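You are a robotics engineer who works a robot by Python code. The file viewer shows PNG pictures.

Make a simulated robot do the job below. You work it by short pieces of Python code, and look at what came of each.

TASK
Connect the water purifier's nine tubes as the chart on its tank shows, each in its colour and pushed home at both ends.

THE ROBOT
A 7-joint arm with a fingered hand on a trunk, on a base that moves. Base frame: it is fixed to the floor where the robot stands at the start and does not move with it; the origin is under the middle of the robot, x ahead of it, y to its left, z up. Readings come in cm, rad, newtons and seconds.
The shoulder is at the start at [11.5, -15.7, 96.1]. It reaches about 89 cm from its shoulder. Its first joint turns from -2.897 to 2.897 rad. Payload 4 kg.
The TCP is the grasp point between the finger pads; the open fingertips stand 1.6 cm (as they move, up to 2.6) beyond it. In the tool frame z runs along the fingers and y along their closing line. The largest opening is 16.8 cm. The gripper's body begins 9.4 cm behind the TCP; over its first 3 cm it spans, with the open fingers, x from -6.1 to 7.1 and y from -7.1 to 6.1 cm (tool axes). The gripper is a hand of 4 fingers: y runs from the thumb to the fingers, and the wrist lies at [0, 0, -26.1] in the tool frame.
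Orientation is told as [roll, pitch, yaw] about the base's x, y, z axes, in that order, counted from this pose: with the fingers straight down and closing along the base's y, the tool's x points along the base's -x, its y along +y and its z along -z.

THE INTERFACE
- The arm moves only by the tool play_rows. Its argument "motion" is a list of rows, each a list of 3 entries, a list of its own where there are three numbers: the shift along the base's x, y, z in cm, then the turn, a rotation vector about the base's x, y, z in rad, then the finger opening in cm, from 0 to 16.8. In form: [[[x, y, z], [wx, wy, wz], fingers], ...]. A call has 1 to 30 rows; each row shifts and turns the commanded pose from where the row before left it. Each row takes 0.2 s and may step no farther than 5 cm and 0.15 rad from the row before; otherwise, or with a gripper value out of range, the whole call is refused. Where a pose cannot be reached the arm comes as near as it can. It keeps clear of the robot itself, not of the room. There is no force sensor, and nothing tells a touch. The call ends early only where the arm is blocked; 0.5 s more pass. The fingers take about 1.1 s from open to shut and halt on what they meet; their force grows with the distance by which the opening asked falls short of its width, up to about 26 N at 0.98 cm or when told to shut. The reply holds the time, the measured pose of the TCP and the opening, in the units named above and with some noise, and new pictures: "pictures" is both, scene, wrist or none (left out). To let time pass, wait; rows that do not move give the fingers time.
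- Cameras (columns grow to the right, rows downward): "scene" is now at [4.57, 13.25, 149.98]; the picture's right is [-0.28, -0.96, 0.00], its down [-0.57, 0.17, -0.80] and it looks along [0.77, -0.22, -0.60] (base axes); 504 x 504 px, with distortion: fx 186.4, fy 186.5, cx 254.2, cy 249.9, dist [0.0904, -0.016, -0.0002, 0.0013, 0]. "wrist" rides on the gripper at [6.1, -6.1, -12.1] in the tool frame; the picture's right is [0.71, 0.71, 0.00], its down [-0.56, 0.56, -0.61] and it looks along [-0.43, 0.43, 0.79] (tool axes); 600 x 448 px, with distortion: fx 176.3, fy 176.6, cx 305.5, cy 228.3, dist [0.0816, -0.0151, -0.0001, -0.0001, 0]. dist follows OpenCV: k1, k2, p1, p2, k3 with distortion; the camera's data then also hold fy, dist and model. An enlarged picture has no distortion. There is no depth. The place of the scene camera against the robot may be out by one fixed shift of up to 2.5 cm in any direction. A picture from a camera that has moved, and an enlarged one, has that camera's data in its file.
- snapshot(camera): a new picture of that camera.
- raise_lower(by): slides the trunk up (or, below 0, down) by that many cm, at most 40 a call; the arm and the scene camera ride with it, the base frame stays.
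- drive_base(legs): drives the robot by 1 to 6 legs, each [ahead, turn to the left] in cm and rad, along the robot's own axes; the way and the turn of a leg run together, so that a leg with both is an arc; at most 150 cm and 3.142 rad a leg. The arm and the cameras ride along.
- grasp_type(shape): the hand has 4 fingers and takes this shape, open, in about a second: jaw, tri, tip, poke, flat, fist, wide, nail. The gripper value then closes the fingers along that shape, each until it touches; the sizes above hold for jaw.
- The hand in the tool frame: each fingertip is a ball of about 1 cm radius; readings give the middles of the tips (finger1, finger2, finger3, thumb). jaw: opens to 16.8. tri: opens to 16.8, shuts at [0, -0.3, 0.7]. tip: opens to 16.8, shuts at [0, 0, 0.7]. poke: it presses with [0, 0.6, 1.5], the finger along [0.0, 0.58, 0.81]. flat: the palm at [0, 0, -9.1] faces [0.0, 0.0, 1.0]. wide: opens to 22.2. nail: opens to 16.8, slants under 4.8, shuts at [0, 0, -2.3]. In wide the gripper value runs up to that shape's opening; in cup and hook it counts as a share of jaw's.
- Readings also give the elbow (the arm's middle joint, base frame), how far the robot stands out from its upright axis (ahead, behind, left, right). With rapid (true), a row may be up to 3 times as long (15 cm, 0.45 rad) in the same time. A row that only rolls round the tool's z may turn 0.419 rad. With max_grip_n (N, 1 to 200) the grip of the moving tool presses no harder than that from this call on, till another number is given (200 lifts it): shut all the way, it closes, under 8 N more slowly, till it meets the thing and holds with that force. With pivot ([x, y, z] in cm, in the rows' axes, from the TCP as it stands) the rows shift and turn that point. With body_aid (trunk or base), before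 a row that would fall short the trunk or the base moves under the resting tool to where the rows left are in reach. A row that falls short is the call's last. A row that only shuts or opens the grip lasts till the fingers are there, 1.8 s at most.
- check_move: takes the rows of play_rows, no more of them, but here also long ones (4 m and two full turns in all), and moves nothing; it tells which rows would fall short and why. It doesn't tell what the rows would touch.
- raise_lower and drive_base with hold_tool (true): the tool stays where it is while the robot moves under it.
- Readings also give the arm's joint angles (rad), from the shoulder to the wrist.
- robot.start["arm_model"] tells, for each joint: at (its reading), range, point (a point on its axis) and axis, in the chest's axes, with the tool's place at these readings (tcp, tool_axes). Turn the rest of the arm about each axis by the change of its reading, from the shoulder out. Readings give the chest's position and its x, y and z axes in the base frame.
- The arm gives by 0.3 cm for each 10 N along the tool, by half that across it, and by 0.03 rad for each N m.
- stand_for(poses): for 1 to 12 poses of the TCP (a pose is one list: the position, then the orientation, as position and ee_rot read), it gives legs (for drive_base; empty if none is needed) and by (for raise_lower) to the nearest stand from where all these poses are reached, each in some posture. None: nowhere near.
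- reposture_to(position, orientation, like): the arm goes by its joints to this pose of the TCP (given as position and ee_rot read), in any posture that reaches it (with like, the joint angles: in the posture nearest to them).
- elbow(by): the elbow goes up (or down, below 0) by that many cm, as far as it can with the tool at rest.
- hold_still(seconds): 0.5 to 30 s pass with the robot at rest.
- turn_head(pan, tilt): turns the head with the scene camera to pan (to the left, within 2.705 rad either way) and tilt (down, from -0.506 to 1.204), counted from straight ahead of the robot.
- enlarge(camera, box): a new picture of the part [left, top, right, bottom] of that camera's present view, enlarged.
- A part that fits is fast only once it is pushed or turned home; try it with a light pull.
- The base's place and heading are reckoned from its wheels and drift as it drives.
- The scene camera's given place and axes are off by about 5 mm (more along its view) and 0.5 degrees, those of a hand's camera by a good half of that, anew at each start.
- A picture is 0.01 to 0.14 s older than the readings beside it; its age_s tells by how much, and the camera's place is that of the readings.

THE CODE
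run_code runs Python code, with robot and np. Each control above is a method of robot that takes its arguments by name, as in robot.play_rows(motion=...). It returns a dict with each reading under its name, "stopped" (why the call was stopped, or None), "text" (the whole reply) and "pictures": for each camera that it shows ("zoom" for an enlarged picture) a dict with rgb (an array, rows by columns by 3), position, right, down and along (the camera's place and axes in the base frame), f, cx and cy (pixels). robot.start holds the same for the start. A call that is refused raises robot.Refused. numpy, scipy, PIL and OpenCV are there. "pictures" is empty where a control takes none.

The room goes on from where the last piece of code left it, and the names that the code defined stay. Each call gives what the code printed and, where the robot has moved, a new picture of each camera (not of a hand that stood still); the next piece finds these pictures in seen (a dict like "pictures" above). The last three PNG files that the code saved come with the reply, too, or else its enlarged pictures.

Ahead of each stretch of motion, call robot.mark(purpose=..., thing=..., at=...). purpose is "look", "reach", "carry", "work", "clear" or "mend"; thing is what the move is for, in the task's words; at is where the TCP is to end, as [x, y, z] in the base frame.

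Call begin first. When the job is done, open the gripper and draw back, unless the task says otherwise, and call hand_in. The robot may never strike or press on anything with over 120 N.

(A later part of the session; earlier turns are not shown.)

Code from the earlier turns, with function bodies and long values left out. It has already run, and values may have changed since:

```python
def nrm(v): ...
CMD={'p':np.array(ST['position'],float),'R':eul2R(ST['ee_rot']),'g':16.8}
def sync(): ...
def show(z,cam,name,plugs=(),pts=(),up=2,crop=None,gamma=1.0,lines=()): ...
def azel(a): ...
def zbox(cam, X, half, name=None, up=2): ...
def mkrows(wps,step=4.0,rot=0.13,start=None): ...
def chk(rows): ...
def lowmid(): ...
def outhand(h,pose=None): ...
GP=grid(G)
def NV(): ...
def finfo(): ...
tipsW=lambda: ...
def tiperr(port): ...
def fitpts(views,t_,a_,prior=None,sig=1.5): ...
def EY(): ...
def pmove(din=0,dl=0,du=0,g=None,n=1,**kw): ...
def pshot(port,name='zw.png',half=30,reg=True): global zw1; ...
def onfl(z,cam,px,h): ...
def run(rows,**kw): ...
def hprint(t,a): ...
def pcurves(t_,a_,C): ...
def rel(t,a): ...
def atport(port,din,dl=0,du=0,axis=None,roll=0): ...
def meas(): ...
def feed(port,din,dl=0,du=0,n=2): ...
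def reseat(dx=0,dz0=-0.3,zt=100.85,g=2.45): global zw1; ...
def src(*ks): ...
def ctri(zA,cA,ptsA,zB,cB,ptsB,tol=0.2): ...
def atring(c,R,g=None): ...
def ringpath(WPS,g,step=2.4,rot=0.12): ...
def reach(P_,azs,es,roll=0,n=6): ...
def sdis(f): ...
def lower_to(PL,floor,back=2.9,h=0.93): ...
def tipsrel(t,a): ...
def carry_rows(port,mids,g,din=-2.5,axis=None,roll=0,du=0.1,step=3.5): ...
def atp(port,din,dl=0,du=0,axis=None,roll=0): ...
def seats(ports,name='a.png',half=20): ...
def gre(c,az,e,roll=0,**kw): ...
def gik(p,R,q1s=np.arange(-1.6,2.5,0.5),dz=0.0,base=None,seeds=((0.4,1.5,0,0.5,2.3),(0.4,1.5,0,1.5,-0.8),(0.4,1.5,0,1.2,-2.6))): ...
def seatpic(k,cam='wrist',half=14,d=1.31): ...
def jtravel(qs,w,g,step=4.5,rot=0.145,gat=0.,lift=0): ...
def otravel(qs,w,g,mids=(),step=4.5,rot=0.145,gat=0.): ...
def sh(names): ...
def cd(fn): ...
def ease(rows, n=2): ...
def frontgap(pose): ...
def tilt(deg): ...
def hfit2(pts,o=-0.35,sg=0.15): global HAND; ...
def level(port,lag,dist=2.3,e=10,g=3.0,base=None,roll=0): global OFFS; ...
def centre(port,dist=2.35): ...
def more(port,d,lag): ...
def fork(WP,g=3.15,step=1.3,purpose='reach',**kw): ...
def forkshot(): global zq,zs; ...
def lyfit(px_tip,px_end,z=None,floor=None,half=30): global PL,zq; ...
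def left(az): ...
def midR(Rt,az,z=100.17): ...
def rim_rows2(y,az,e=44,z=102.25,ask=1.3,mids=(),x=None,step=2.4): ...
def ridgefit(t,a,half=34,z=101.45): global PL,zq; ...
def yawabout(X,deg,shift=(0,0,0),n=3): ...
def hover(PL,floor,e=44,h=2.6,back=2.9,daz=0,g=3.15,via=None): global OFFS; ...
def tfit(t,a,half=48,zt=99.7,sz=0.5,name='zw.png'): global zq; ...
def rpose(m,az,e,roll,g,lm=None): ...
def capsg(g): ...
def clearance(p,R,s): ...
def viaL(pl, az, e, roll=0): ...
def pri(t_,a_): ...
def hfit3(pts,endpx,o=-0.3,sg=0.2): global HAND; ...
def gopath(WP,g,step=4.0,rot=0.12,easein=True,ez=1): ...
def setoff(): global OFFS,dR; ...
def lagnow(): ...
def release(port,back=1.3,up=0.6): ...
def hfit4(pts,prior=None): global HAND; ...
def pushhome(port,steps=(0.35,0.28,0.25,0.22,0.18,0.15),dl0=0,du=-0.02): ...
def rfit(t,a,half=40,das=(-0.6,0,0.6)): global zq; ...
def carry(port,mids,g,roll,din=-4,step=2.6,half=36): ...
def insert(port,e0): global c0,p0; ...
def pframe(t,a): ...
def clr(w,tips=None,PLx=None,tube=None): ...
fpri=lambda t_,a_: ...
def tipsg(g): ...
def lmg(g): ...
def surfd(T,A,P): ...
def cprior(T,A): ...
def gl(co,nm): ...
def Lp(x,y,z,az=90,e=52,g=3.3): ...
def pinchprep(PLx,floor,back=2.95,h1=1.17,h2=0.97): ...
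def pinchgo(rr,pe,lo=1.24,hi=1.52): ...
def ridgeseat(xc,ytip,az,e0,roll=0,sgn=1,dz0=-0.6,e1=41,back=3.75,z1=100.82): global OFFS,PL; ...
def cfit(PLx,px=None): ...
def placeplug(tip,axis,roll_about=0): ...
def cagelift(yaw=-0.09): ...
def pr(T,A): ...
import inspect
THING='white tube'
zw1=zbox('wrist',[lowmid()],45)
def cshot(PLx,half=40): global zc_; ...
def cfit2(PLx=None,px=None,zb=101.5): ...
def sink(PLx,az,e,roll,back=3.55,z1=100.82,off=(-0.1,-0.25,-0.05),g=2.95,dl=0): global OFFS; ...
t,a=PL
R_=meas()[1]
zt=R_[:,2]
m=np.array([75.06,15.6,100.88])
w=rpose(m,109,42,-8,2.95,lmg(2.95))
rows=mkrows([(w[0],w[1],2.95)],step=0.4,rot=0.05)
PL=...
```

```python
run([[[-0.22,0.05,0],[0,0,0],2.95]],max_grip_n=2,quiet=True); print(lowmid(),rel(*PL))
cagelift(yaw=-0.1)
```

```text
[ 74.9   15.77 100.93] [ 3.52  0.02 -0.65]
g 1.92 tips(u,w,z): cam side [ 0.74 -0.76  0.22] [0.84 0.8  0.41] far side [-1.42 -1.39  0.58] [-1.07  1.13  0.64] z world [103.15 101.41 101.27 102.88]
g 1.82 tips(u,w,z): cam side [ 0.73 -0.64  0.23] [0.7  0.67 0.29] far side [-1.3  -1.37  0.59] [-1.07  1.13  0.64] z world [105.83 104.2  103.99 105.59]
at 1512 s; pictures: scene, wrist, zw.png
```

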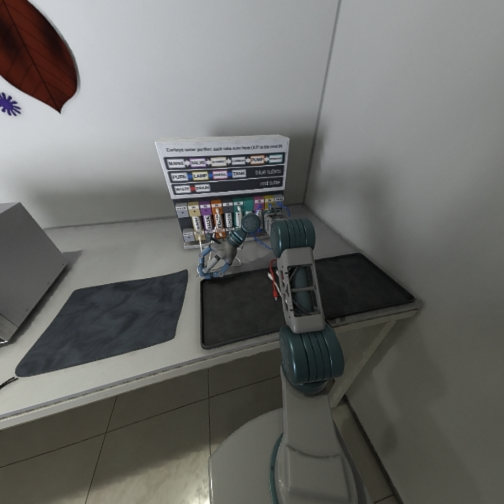

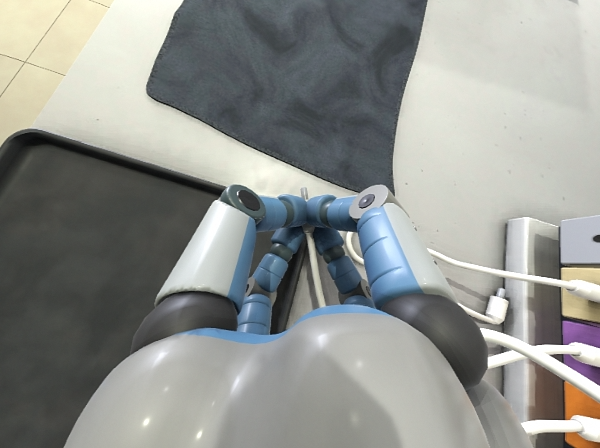

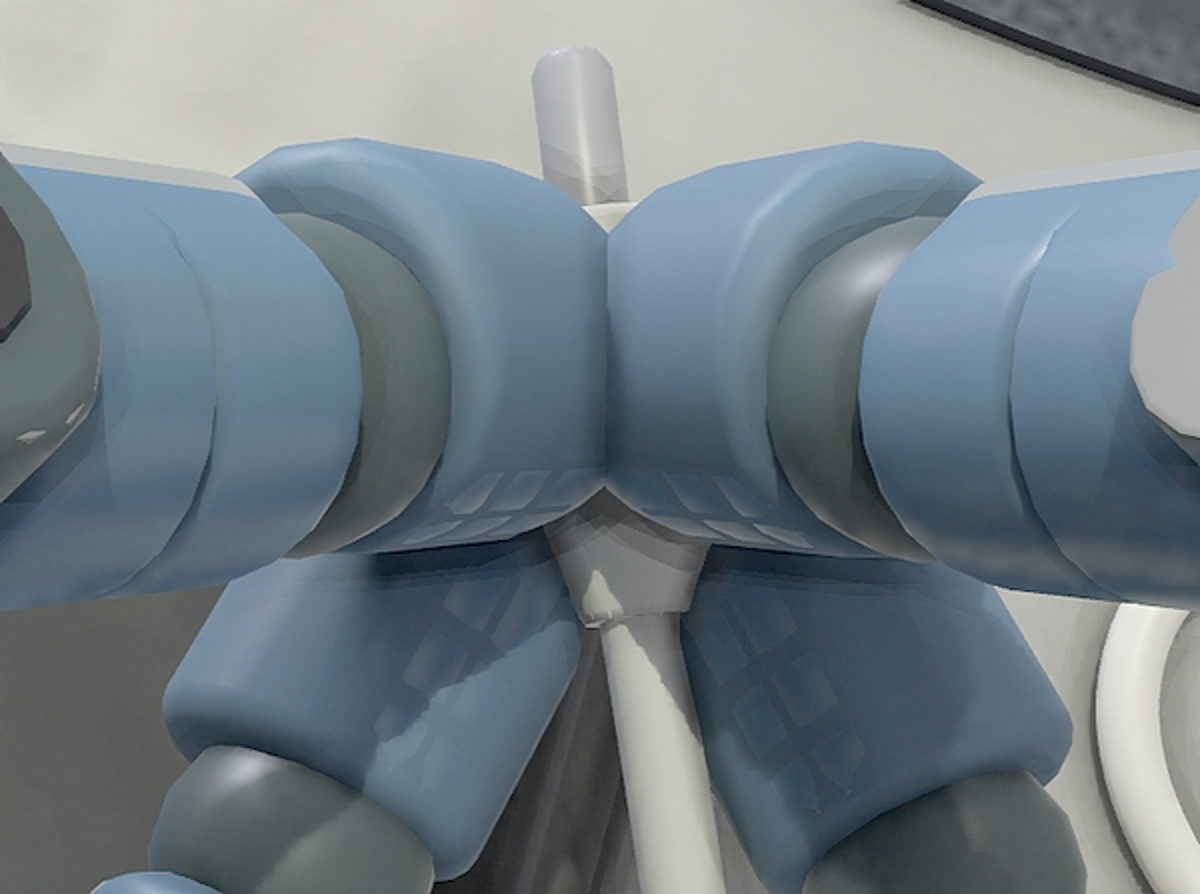

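```python
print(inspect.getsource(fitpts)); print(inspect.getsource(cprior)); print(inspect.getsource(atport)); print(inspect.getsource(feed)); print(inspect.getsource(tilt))
lm_=lowmid()
X=onfl(zw1,'w',[(568,50,lm_[2]+0.1),(640,622,lm_[2]+0.55)],103); print(X,np.linalg.norm(X[0]-X[1]))
HAND=hprint(X[0],nrm(X[0]-X[1]))
t,a=hfit4([(533,85),(538,140),(542,175),(612,70),(620,130),(627,190),(570,46),(556,560),(576,605),(702,565),(693,600),(610,203),(640,617)])
show(zw1,'w','zw.png',[(t,a)],gamma=0.6)
```

```text
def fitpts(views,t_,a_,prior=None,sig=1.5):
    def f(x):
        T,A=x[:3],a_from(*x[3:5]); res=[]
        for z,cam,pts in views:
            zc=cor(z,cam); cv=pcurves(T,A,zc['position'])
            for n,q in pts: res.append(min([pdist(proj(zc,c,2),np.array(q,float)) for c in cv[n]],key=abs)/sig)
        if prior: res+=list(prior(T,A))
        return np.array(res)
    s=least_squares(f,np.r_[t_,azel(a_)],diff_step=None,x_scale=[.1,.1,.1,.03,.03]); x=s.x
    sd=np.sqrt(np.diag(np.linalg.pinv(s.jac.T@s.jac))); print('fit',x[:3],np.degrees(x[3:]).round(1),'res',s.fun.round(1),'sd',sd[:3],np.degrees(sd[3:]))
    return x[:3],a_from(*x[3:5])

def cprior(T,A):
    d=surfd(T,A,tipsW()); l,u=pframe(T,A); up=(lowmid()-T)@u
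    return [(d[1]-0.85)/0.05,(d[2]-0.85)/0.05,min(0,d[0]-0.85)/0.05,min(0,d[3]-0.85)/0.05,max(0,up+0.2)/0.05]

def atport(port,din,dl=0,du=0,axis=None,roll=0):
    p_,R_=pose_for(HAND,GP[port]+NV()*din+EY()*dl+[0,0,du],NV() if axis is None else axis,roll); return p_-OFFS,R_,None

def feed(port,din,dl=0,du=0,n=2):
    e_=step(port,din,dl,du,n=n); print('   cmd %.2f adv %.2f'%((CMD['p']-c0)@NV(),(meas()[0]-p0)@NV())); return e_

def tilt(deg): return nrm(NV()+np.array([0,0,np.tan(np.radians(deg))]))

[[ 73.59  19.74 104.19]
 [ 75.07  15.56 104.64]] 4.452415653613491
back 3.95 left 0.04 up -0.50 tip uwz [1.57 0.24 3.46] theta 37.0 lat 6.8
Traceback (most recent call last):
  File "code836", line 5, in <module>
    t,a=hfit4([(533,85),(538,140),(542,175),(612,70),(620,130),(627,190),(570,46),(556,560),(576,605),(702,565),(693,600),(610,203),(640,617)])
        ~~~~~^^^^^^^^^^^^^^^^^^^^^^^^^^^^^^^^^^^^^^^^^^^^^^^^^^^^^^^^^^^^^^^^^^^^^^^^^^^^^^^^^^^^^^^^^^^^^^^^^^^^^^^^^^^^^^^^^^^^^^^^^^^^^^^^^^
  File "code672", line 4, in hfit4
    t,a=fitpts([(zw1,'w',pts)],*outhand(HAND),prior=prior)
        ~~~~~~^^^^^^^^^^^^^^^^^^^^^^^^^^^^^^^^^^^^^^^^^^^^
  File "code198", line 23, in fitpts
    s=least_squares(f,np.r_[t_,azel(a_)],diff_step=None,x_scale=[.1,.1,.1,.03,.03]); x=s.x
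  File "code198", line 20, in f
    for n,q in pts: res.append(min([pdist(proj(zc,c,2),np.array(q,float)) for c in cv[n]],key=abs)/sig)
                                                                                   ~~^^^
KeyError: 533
at 1512 s; pictures: none, as the robot has not moved
```

```python
print(pcurves(*outhand(HAND),np.array([70,10,120.])).keys())
def P_(**k): return [(n,q) for n,v in k.items() for q in v]
t,a=hfit4(P_(pin=[(533,85),(538,140),(542,175),(613,72),(620,130),(627,190)],tip=[(570,46)],cone=[(556,560),(576,605),(702,565),(693,600)],front=[(610,203)],end=[(640,614)]),prior=cprior)
show(zw1,'w','zw.png',[(t,a)],gamma=0.6)
```

```text
dict_keys(['tip', 'front', 'rear', 'end', 'side', 'pin', 'cone', 'endf'])
fit [ 73.59  19.55 104.59] [111.6   6.1] res [-1.7 -0.5 -0.3  0.8  1.   1.4  1.9 -5.6 -0.9  3.6  2.1 -1.8  5.5 -4.7 -3.8  0.   0.   2.2] sd [0.01 0.01 0.04] [0.19 0.71]
back 3.84 left 0.11 up -0.09 tip uwz [1.75 0.23 3.06] theta 49.2 lat 7.1
tips back,left,up [[2.71, -0.31, 1.54], [4.09, -1.11, 0.05], [3.58, 1.34, -0.23], [2.53, 0.97, 1.27]] dist [1.57 1.11 1.36 1.6 ]
at 1512 s; pictures: zw.png
```

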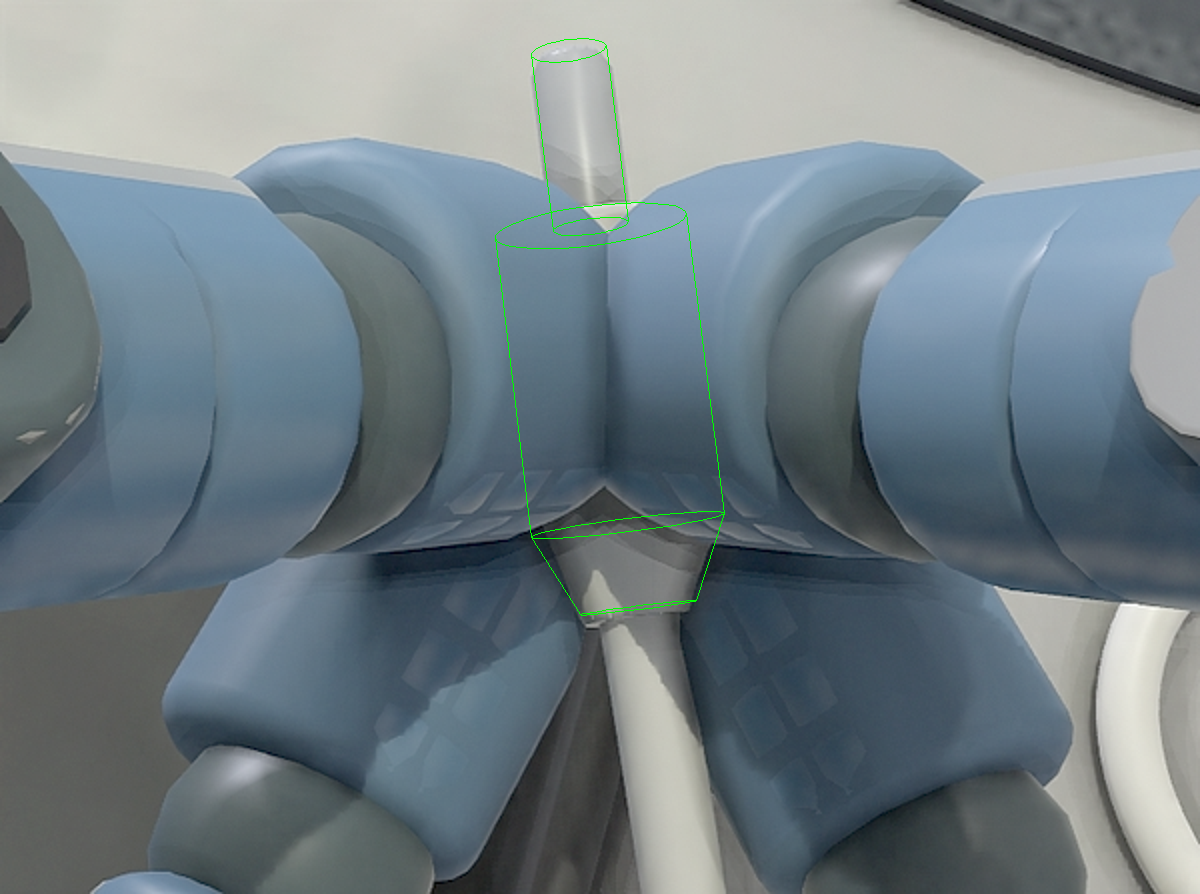

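```python
X=onfl(zw1,'w',[(569,52,lowmid()[2]+0.3),(640,620,lowmid()[2]+0.4)],103); a_=nrm(X[0]-X[1]); HAND=hprint(X[0]-a_*0.15,a_)
HAND=hprint(X[0]-a_*0.15-[0,0,0.35],nrm(a_-[0,0,0.1]))
port='T1'; ROLL=0; setoff()
mids=[((75.3,16.4,108.5),90,42),((76,16.4,112.5),68,38),((78,16.6,116.5),38,33),((84.5,17,119.8),3,32)]
carry(port,mids,0.7,ROLL,step=2.3)
```

```text
back 3.72 left 0.06 up -0.39 tip uwz [1.55 0.21 3.14] theta 41.6 lat 6.9
back 3.71 left 0.06 up -0.41 tip uwz [1.3  0.26 3.37] theta 35.9 lat 7.7
17 rows: every row is in reach
True 21 [ 92.46  17.19 120.17]
t 1516.9 stop None cmd [ 92.46  17.19 120.17] read-cmd [ 0.2   0.06 -0.08] g 1.77 q [-0.4  -0.12  0.34  1.36  0.72  0.49  2.34]
   err [ 0.05  0.16 -0.16] [-0. -0.  0.]
g 1.77 tips(u,w,z): cam side [ 0.73 -0.64  0.23] [0.7  0.67 0.29] far side [-1.25 -1.32  0.57] [-1.04  1.04  0.55] z world [120.55 118.78 118.75 120.37]
reg ['T1', 'T2', 'T0'] [ 0.14 -0.05  0.06] sd [0.03 0.01 0.04] rms 0.58
tip-port [-3.94  0.08  0.11]
at 1517 s; pictures: scene, wrist, zw.png
```

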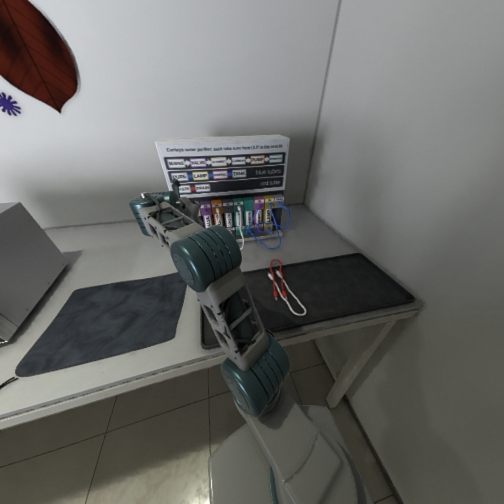

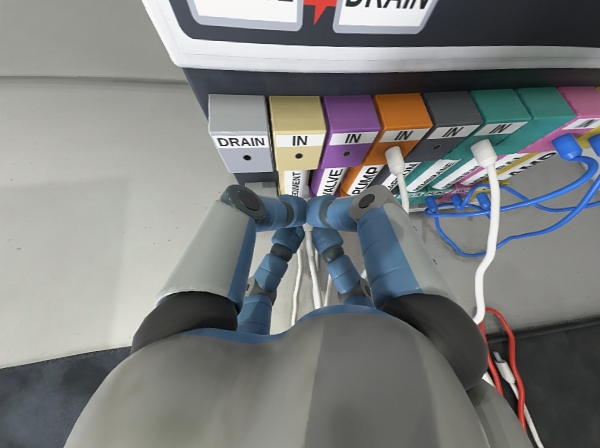

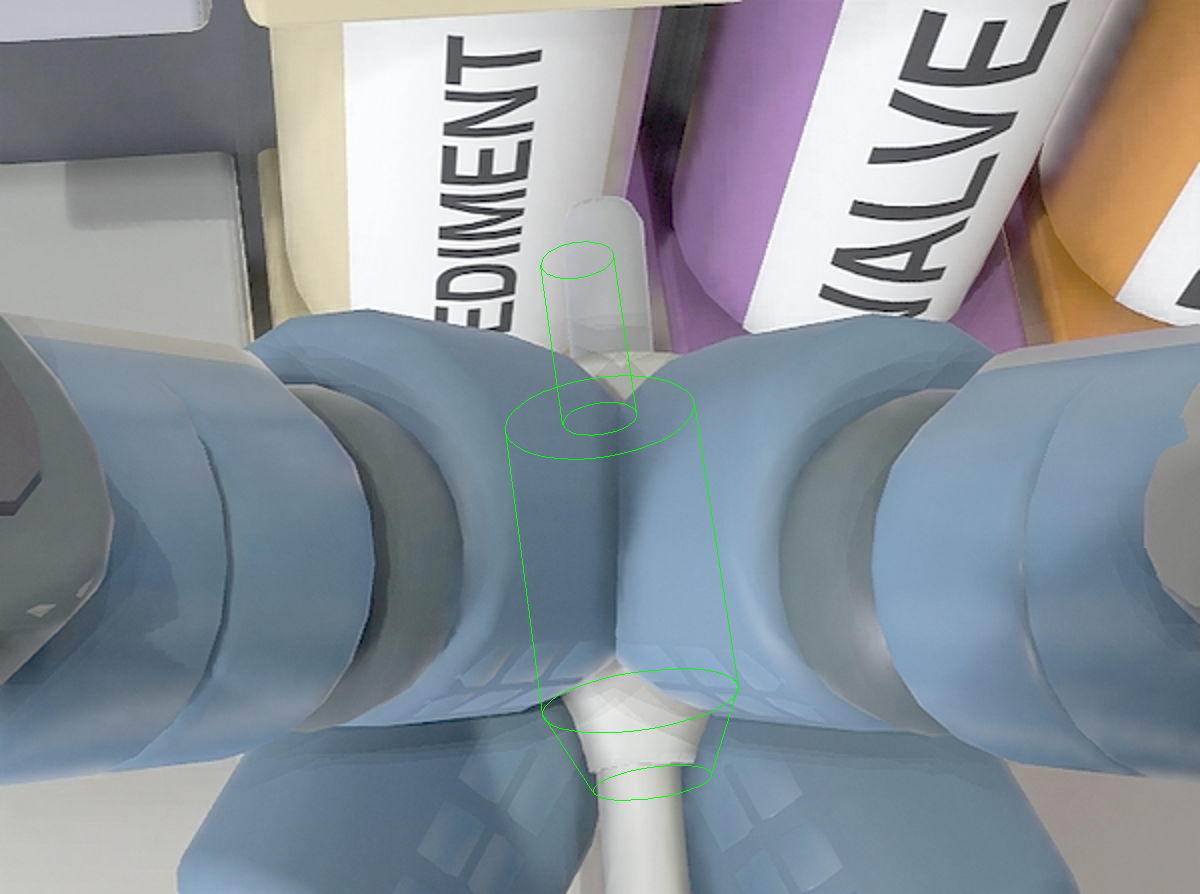

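```python
t,a=hfit4(P_(pin=[(566,235),(567,300),(570,340),(643,222),(648,270),(653,335)],tip=[(605,197)],cone=[(568,700),(586,762),(708,715),(696,755)],front=[(640,351),(590,355)],end=[(640,764),(600,767),(685,763)]))
show(zw1,'w','zw.png',[(t,a)],gamma=0.6); print(tiperr(port),np.degrees(azel(a)), surfd(t,a,tipsW()))
```

```text
fit [ 96.31  16.72 119.82] [-3.8 15.8] res [ -2.7  -0.1  -0.1   2.    1.1   1.1   3.2 -10.3  -0.4   5.7   3.7  -3.9  -3.8   4.1   3.6   5.3] sd [0.01 0.01 0.04] [0.18 0.76]
back 4.01 left 0.10 up 0.10 tip uwz [1.85 0.08 3.23] theta 49.9 lat 4.4
tips back,left,up [[2.83, -0.32, 1.62], [4.18, -1.07, 0.16], [3.85, 1.27, 0.03], [2.72, 0.98, 1.4]] dist [1.65 1.09 1.27 1.71]
[-3.78 -0.08  0.67] [-3.83 15.83] [0.95 0.63 0.66 1.01]
at 1517 s; pictures: zw.png
```

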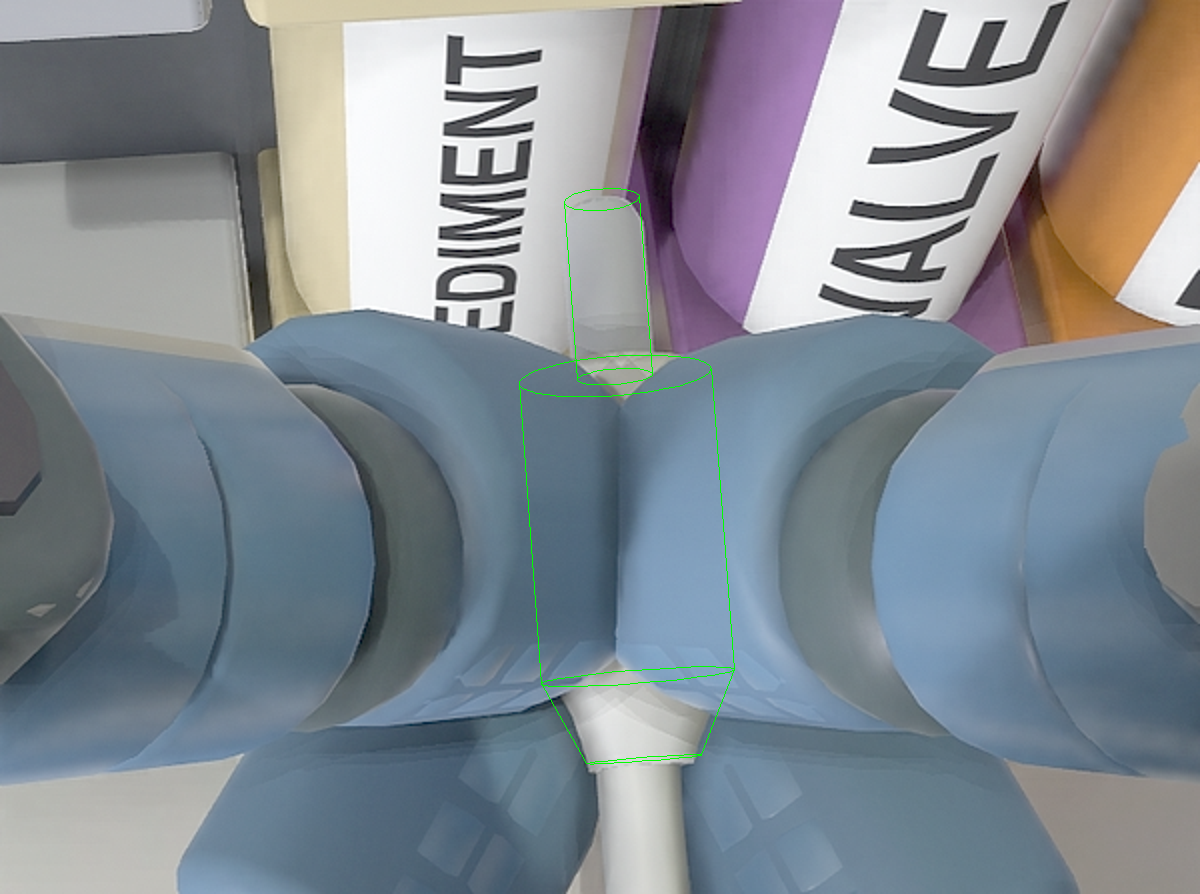

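```python
t,a=hfit4(P_(pin=[(566,235),(567,300),(570,340),(643,222),(648,270),(653,335)],tip=[(605,197)],cone=[(586,762),(696,755)],front=[(640,351),(590,355)],end=[(640,764),(600,767),(685,763)]))
show(zw1,'w','zw.png',[(t,a)],gamma=0.6); print(tiperr(port),np.degrees(azel(a)), surfd(t,a,tipsW()))
setoff()
for tl in (1,5,8):
    w=atp(port,0.9,0,0.03,tilt(tl),ROLL)
    try: print(tl,np.degrees(azel(w[1][:,2])),frontgap(w))
    except Exception as ex: print(ex)
```

```text
fit [ 96.23  16.73 119.91] [-4.6 12.8] res [-2.9 -0.6 -0.8  2.2  1.2  1.   1.7 -4.5  4.3 -2.4 -1.9  2.3  1.5  2.6] sd [0.02 0.01 0.03] [0.19 0.78]
back 3.95 left 0.04 up -0.21 tip uwz [1.87 0.08 3.11] theta 46.8 lat 4.0
tips back,left,up [[2.85, -0.37, 1.37], [4.1, -1.14, -0.16], [3.8, 1.21, -0.26], [2.74, 0.93, 1.16]] dist [1.42 1.15 1.24 1.48]
[-3.86 -0.06  0.75] [-4.59 12.85] [0.72 0.65 0.61 0.78]
[(0.78, 120.3), (0.89, 120.5), (0.94, 121.7), (1.1, 121.7), (1.13, 125.7)] cam gap 4.8 134.7
1 [-10.33 -45.51] None
[(0.85, 120.1), (0.97, 120.3), (1.11, 121.5), (1.27, 121.5), (1.35, 121.7)] cam gap 5.9 134.3
5 [ -9.81 -41.54] None
[(0.89, 120.0), (1.03, 120.1), (1.23, 121.3), (1.39, 121.3), (1.48, 121.5)] cam gap 6.7 133.9
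8 [ -9.49 -38.57] None
at 1517 s; pictures: zw.png
```

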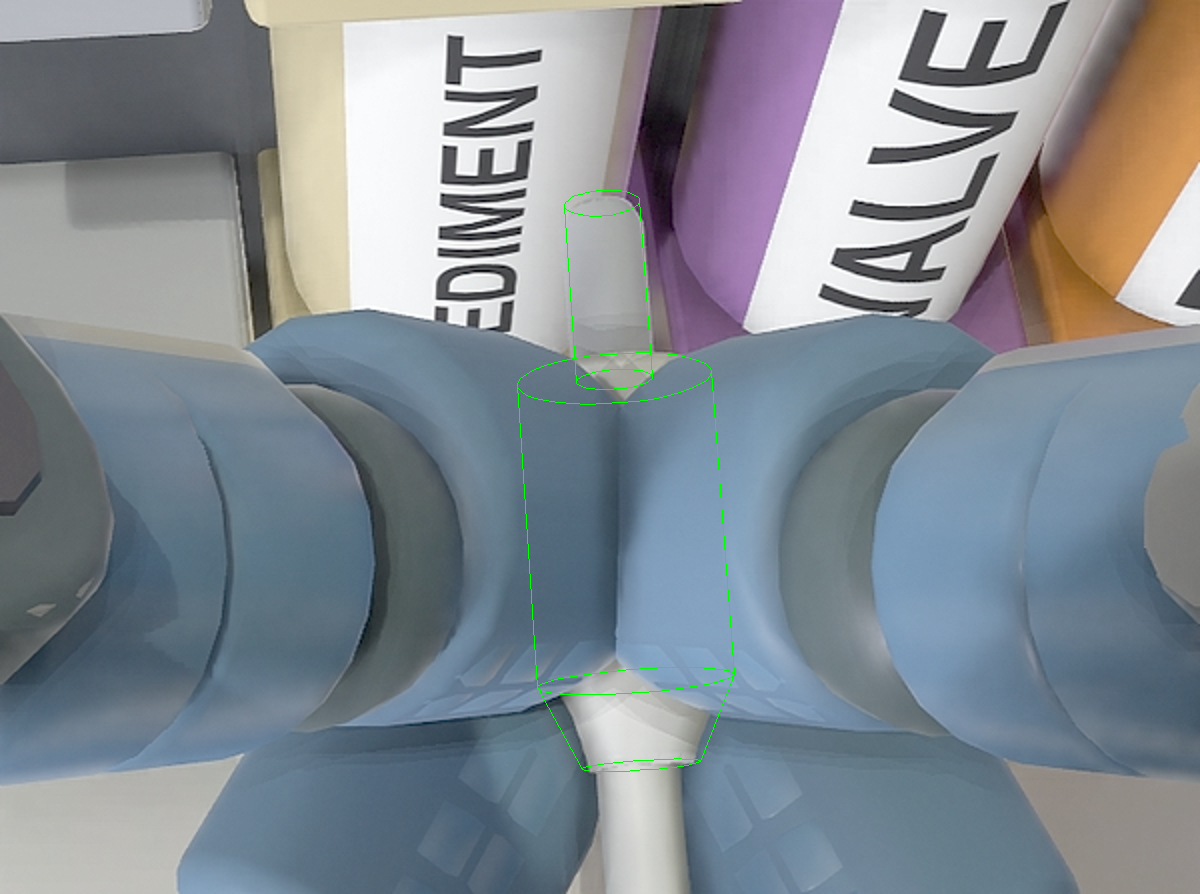

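```python
w=atp(port,-0.7,0,0.03,tilt(2),ROLL); rows=ease(mkrows([(w[0],w[1],0.7)],step=1.0,rot=0.06),1)
for r_ in rows: r_[2]=0.7
if 'every row' in chk(rows)['text']:
    robot.mark(purpose='carry',thing=THING,at=w[0].tolist()); run(rows,max_grip_n=14); finfo(); pshot(port,half=30)
```

```text
6 rows: every row is in reach
t 1518.5 stop None cmd [ 95.69  16.93 120.13] read-cmd [ 0.08  0.04 -0.03] g 1.77 q [-0.42  0.01  0.67  0.67  0.78  0.96  2.03]
   err [ 0.15  0.02 -0.01] [-0.  0.  0.]
g 1.77 tips(u,w,z): cam side [ 0.73 -0.64  0.23] [0.7  0.67 0.29] far side [-1.25 -1.32  0.57] [-1.04  1.04  0.55] z world [120.51 118.91 118.91 120.35]
reg ['T1', 'T0'] [0.03 0.01 0.02] sd [0.03 0.01 0.06] rms 0.31
tip-port [-0.84 -0.07 -0.03]
at 1519 s; pictures: scene, wrist, zw.png
```

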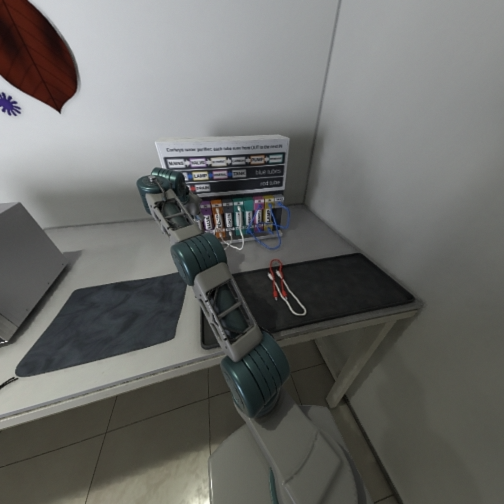

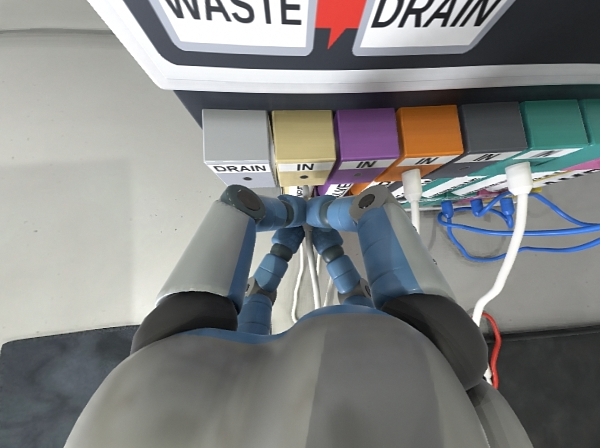

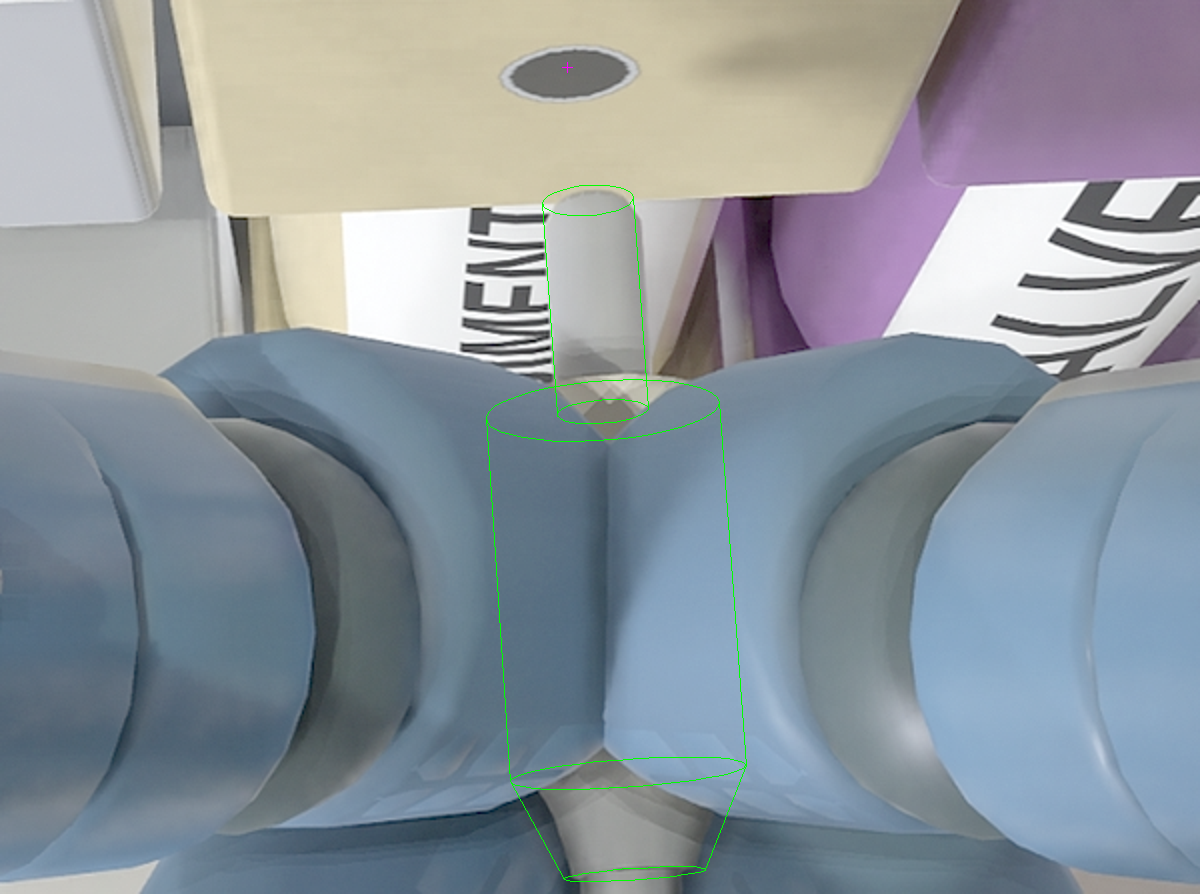

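```python
e0=tiperr(port)+[0,-0.03,0]
if insert(port,e0): pushhome(port)
```

```text
reg: no holes
tip [-0.12  0.09 -0.09] lag [ 0.03  0.1  -0.24] g 1.77
   cmd 0.74 adv 0.71
reg: no holes
tip [-0.11  0.1  -0.09] lag [-0.36  0.16 -0.28] g 1.77
   cmd 1.14 adv 0.72
tip-port [-0.11  0.1  -0.09]
at 1521 s; pictures: scene, wrist, zw.png
```

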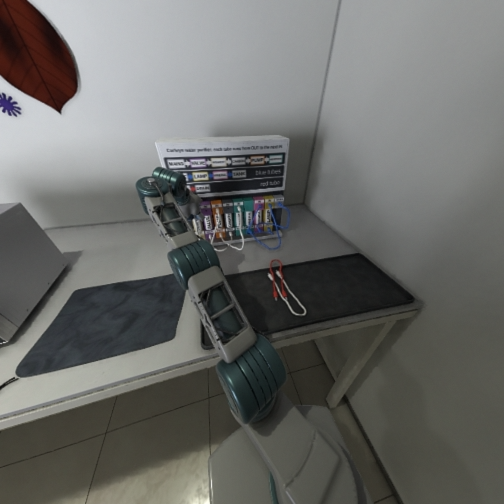

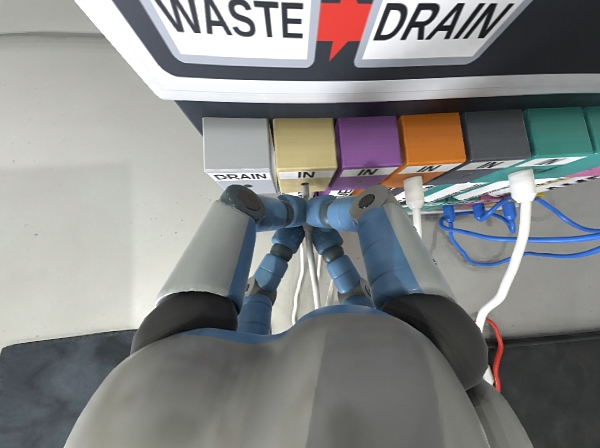

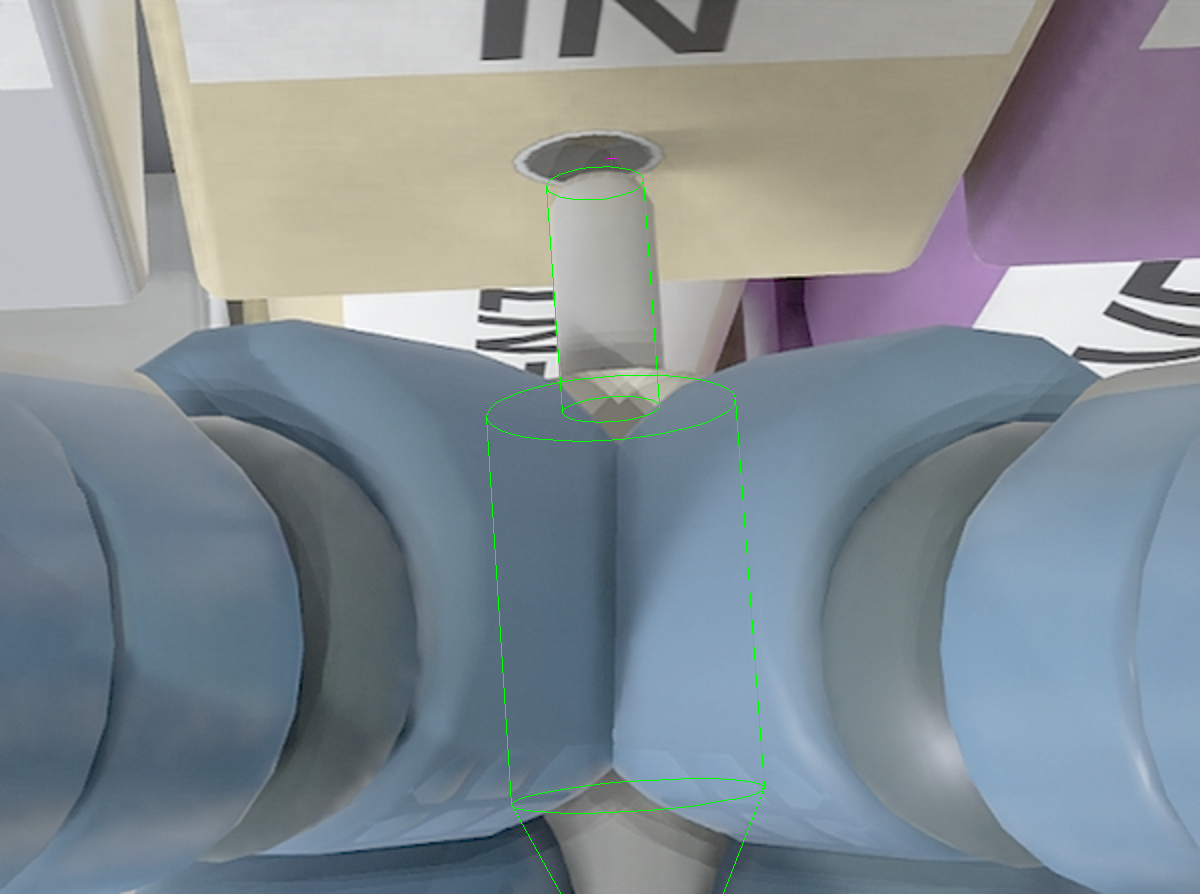

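```python
def tipat(port,e,keep_tail=0.6):
    global HAND
    tH,aH=outhand(HAND); tn=GP[port]+NV()*e[0]+EY()*e[1]+[0,0,e[2]]; hn=tH-4.11*aH+(tn-tH)*(1-keep_tail)
    HAND=hprint(tn,nrm(tn-hn)); print(np.degrees(azel(nrm(tn-hn))))
tipat(port,(-0.03,-0.07,-0.42))
pmove(-0.7,0.03,0.2,n=1,quiet=True); pmove(0,0.03,0.27,n=1,quiet=True); print(tiperr(port),(meas()[0]-CMD['p']).round(2))
pshot(port,half=28,reg=False)
```

```text
back 4.02 left 0.11 up -0.07 tip uwz [ 1.69 -0.06  3.41] theta 44.0 lat 2.8
[-3.36 -0.71]
[-0.62 -0.09  0.13] [-0.25  0.08 -0.2 ]
tip-port [-0.62 -0.09  0.13]
at 1522 s; pictures: scene, wrist, zw.png
```

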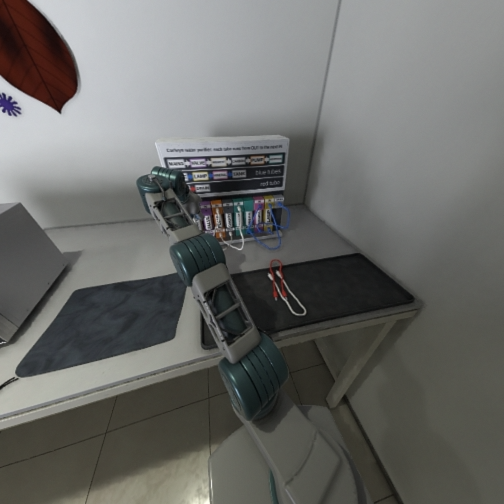

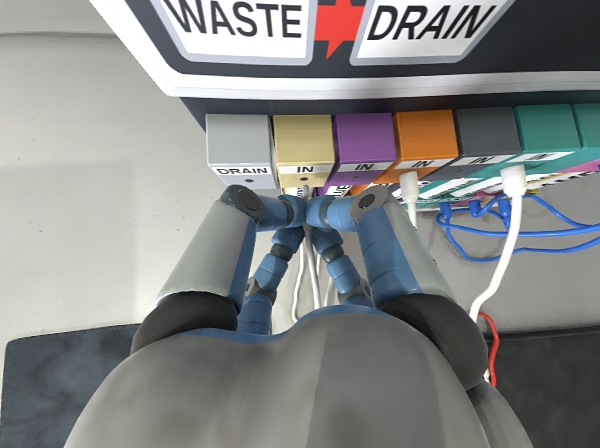

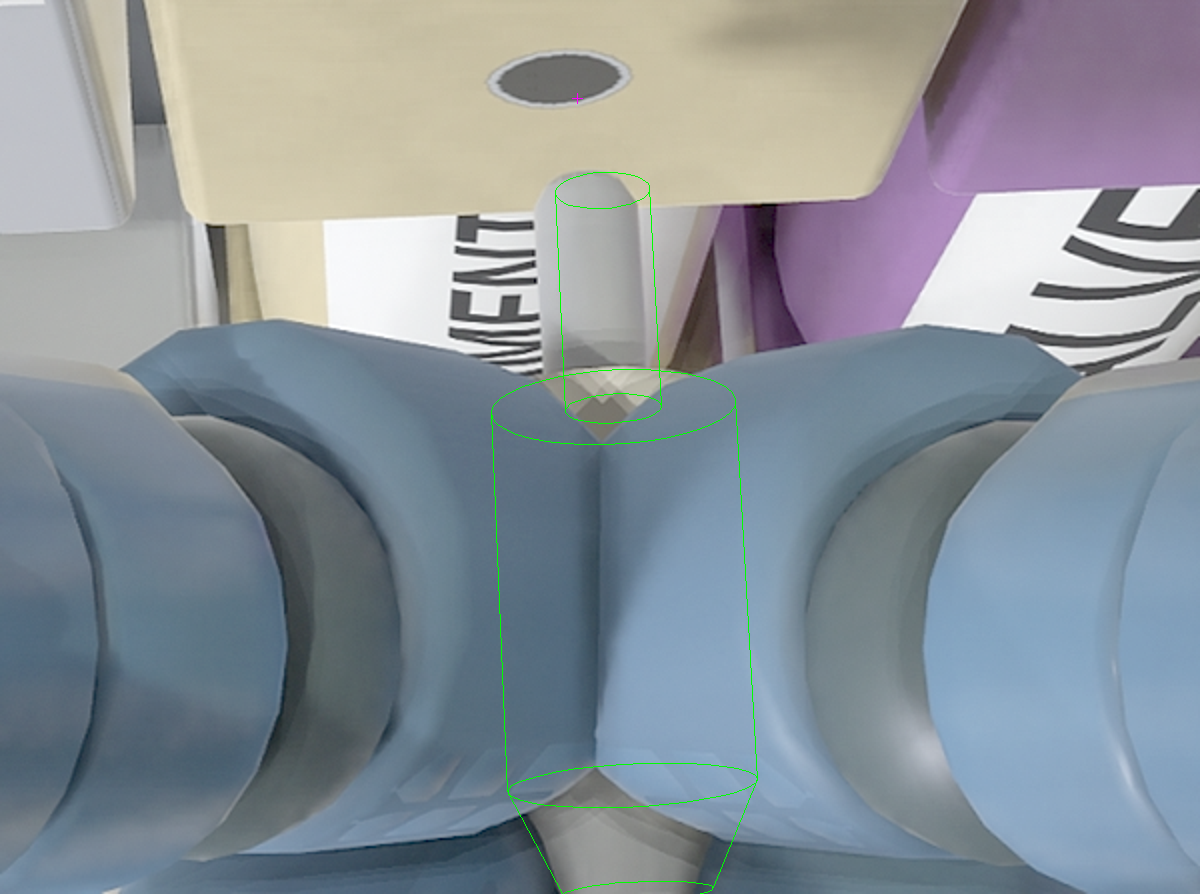

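```python
tH,aH=outhand(HAND); tn=tH+EY()*0.11; HAND=hprint(tn,nrm(tn-(tH-4.11*aH+EY()*0.04)))
e0=pshot(port,half=28)
```

```text
back 4.02 left 0.07 up -0.07 tip uwz [1.69 0.05 3.4 ] theta 44.0 lat 3.8
reg ['T1', 'T0'] [-0.12 -0.1  -0.01] sd [0.03 0.01 0.06] rms 0.61
tip-port [-0.74 -0.08  0.13]
at 1522 s; pictures: zw.png
```

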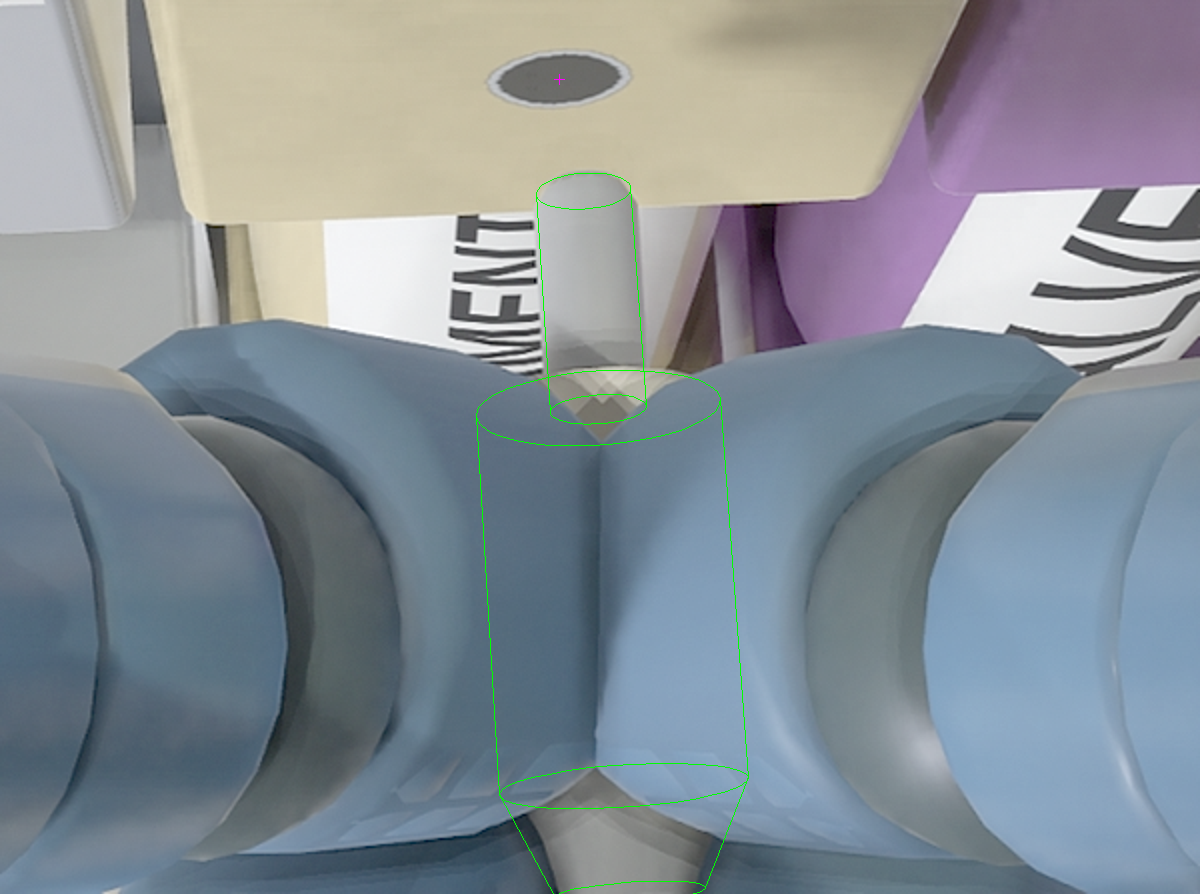

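```python
e0=tiperr(port)+[0,-0.02,-0.1]
if insert(port,e0): pushhome(port)
```

```text
tip [-0.23  0.23 -0.06] lag [-0.49  0.18 -0.35] g 1.77
   cmd 0.64 adv 0.52
tip [-0.23  0.21 -0.05] lag [-0.9   0.22 -0.36] g 1.77
   cmd 1.04 adv 0.51
tip-port [-0.23  0.21 -0.05]
at 1523 s; pictures: scene, wrist, zw.png
```

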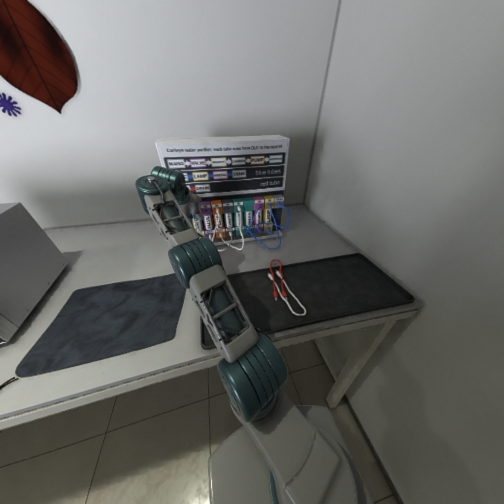

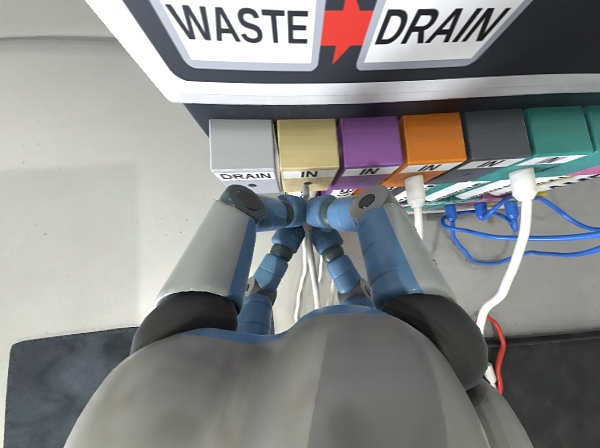

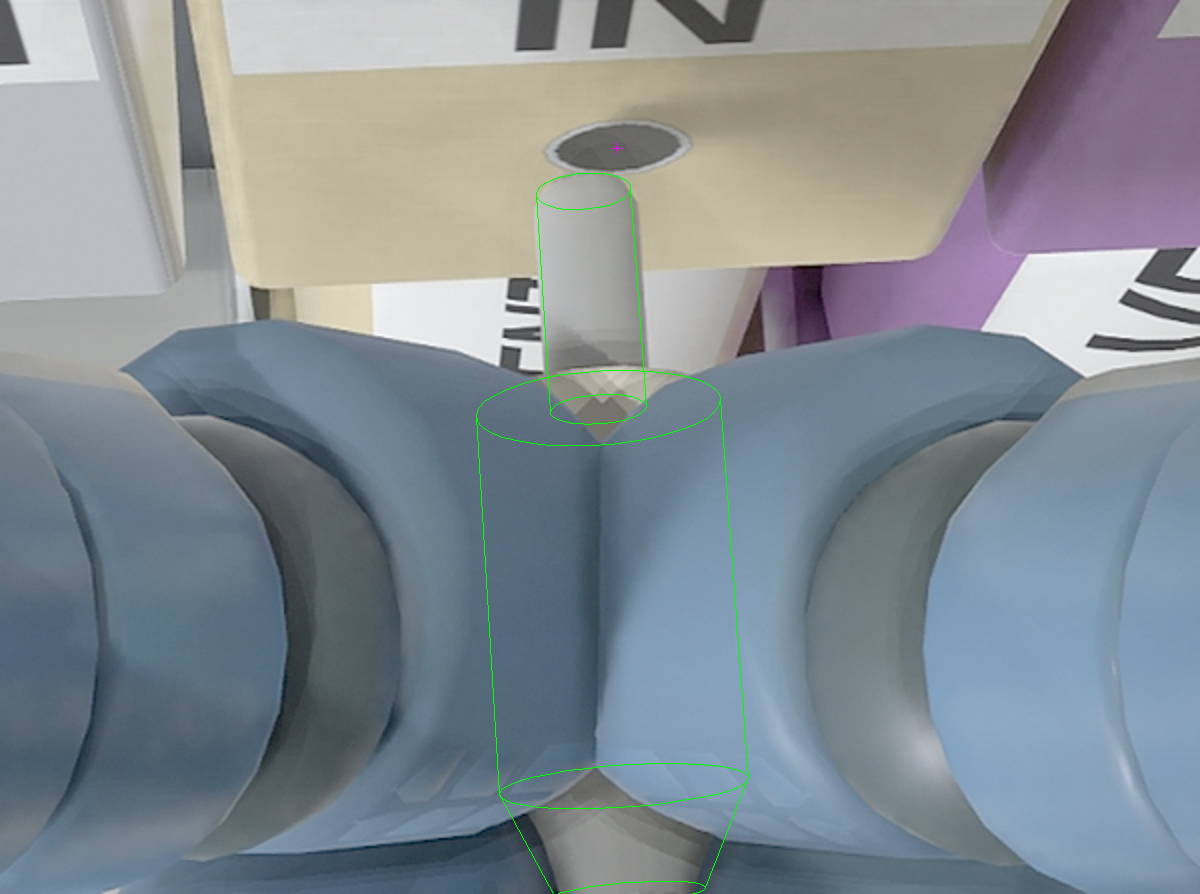

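```python
zs=zbox('scene',[[85,25,115],[101,5,140],[100,25,138]],4); show(zs,'s','zs.png',gamma=0.8)
pmove(-0.9,-0.1,0.1,n=1,quiet=True); print(tiperr(port),(meas()[0]-CMD['p']).round(2))
w=(CMD['p'],CMD['R']); frontgap(w)
p_,R_=meas(); print(p_+R_@np.array([6.1,-6.1,-12.1]))
```

```text
[-1.22  0.31  0.01] [-0.98  0.34 -0.31]
[(1.82, 120.9), (1.94, 121.0), (2.01, 122.2), (2.17, 122.2), (2.24, 122.5)] cam gap 6.1 135.3
[ 92.78  18.44 135.05]
at 1524 s; pictures: scene, wrist, zs.png
```

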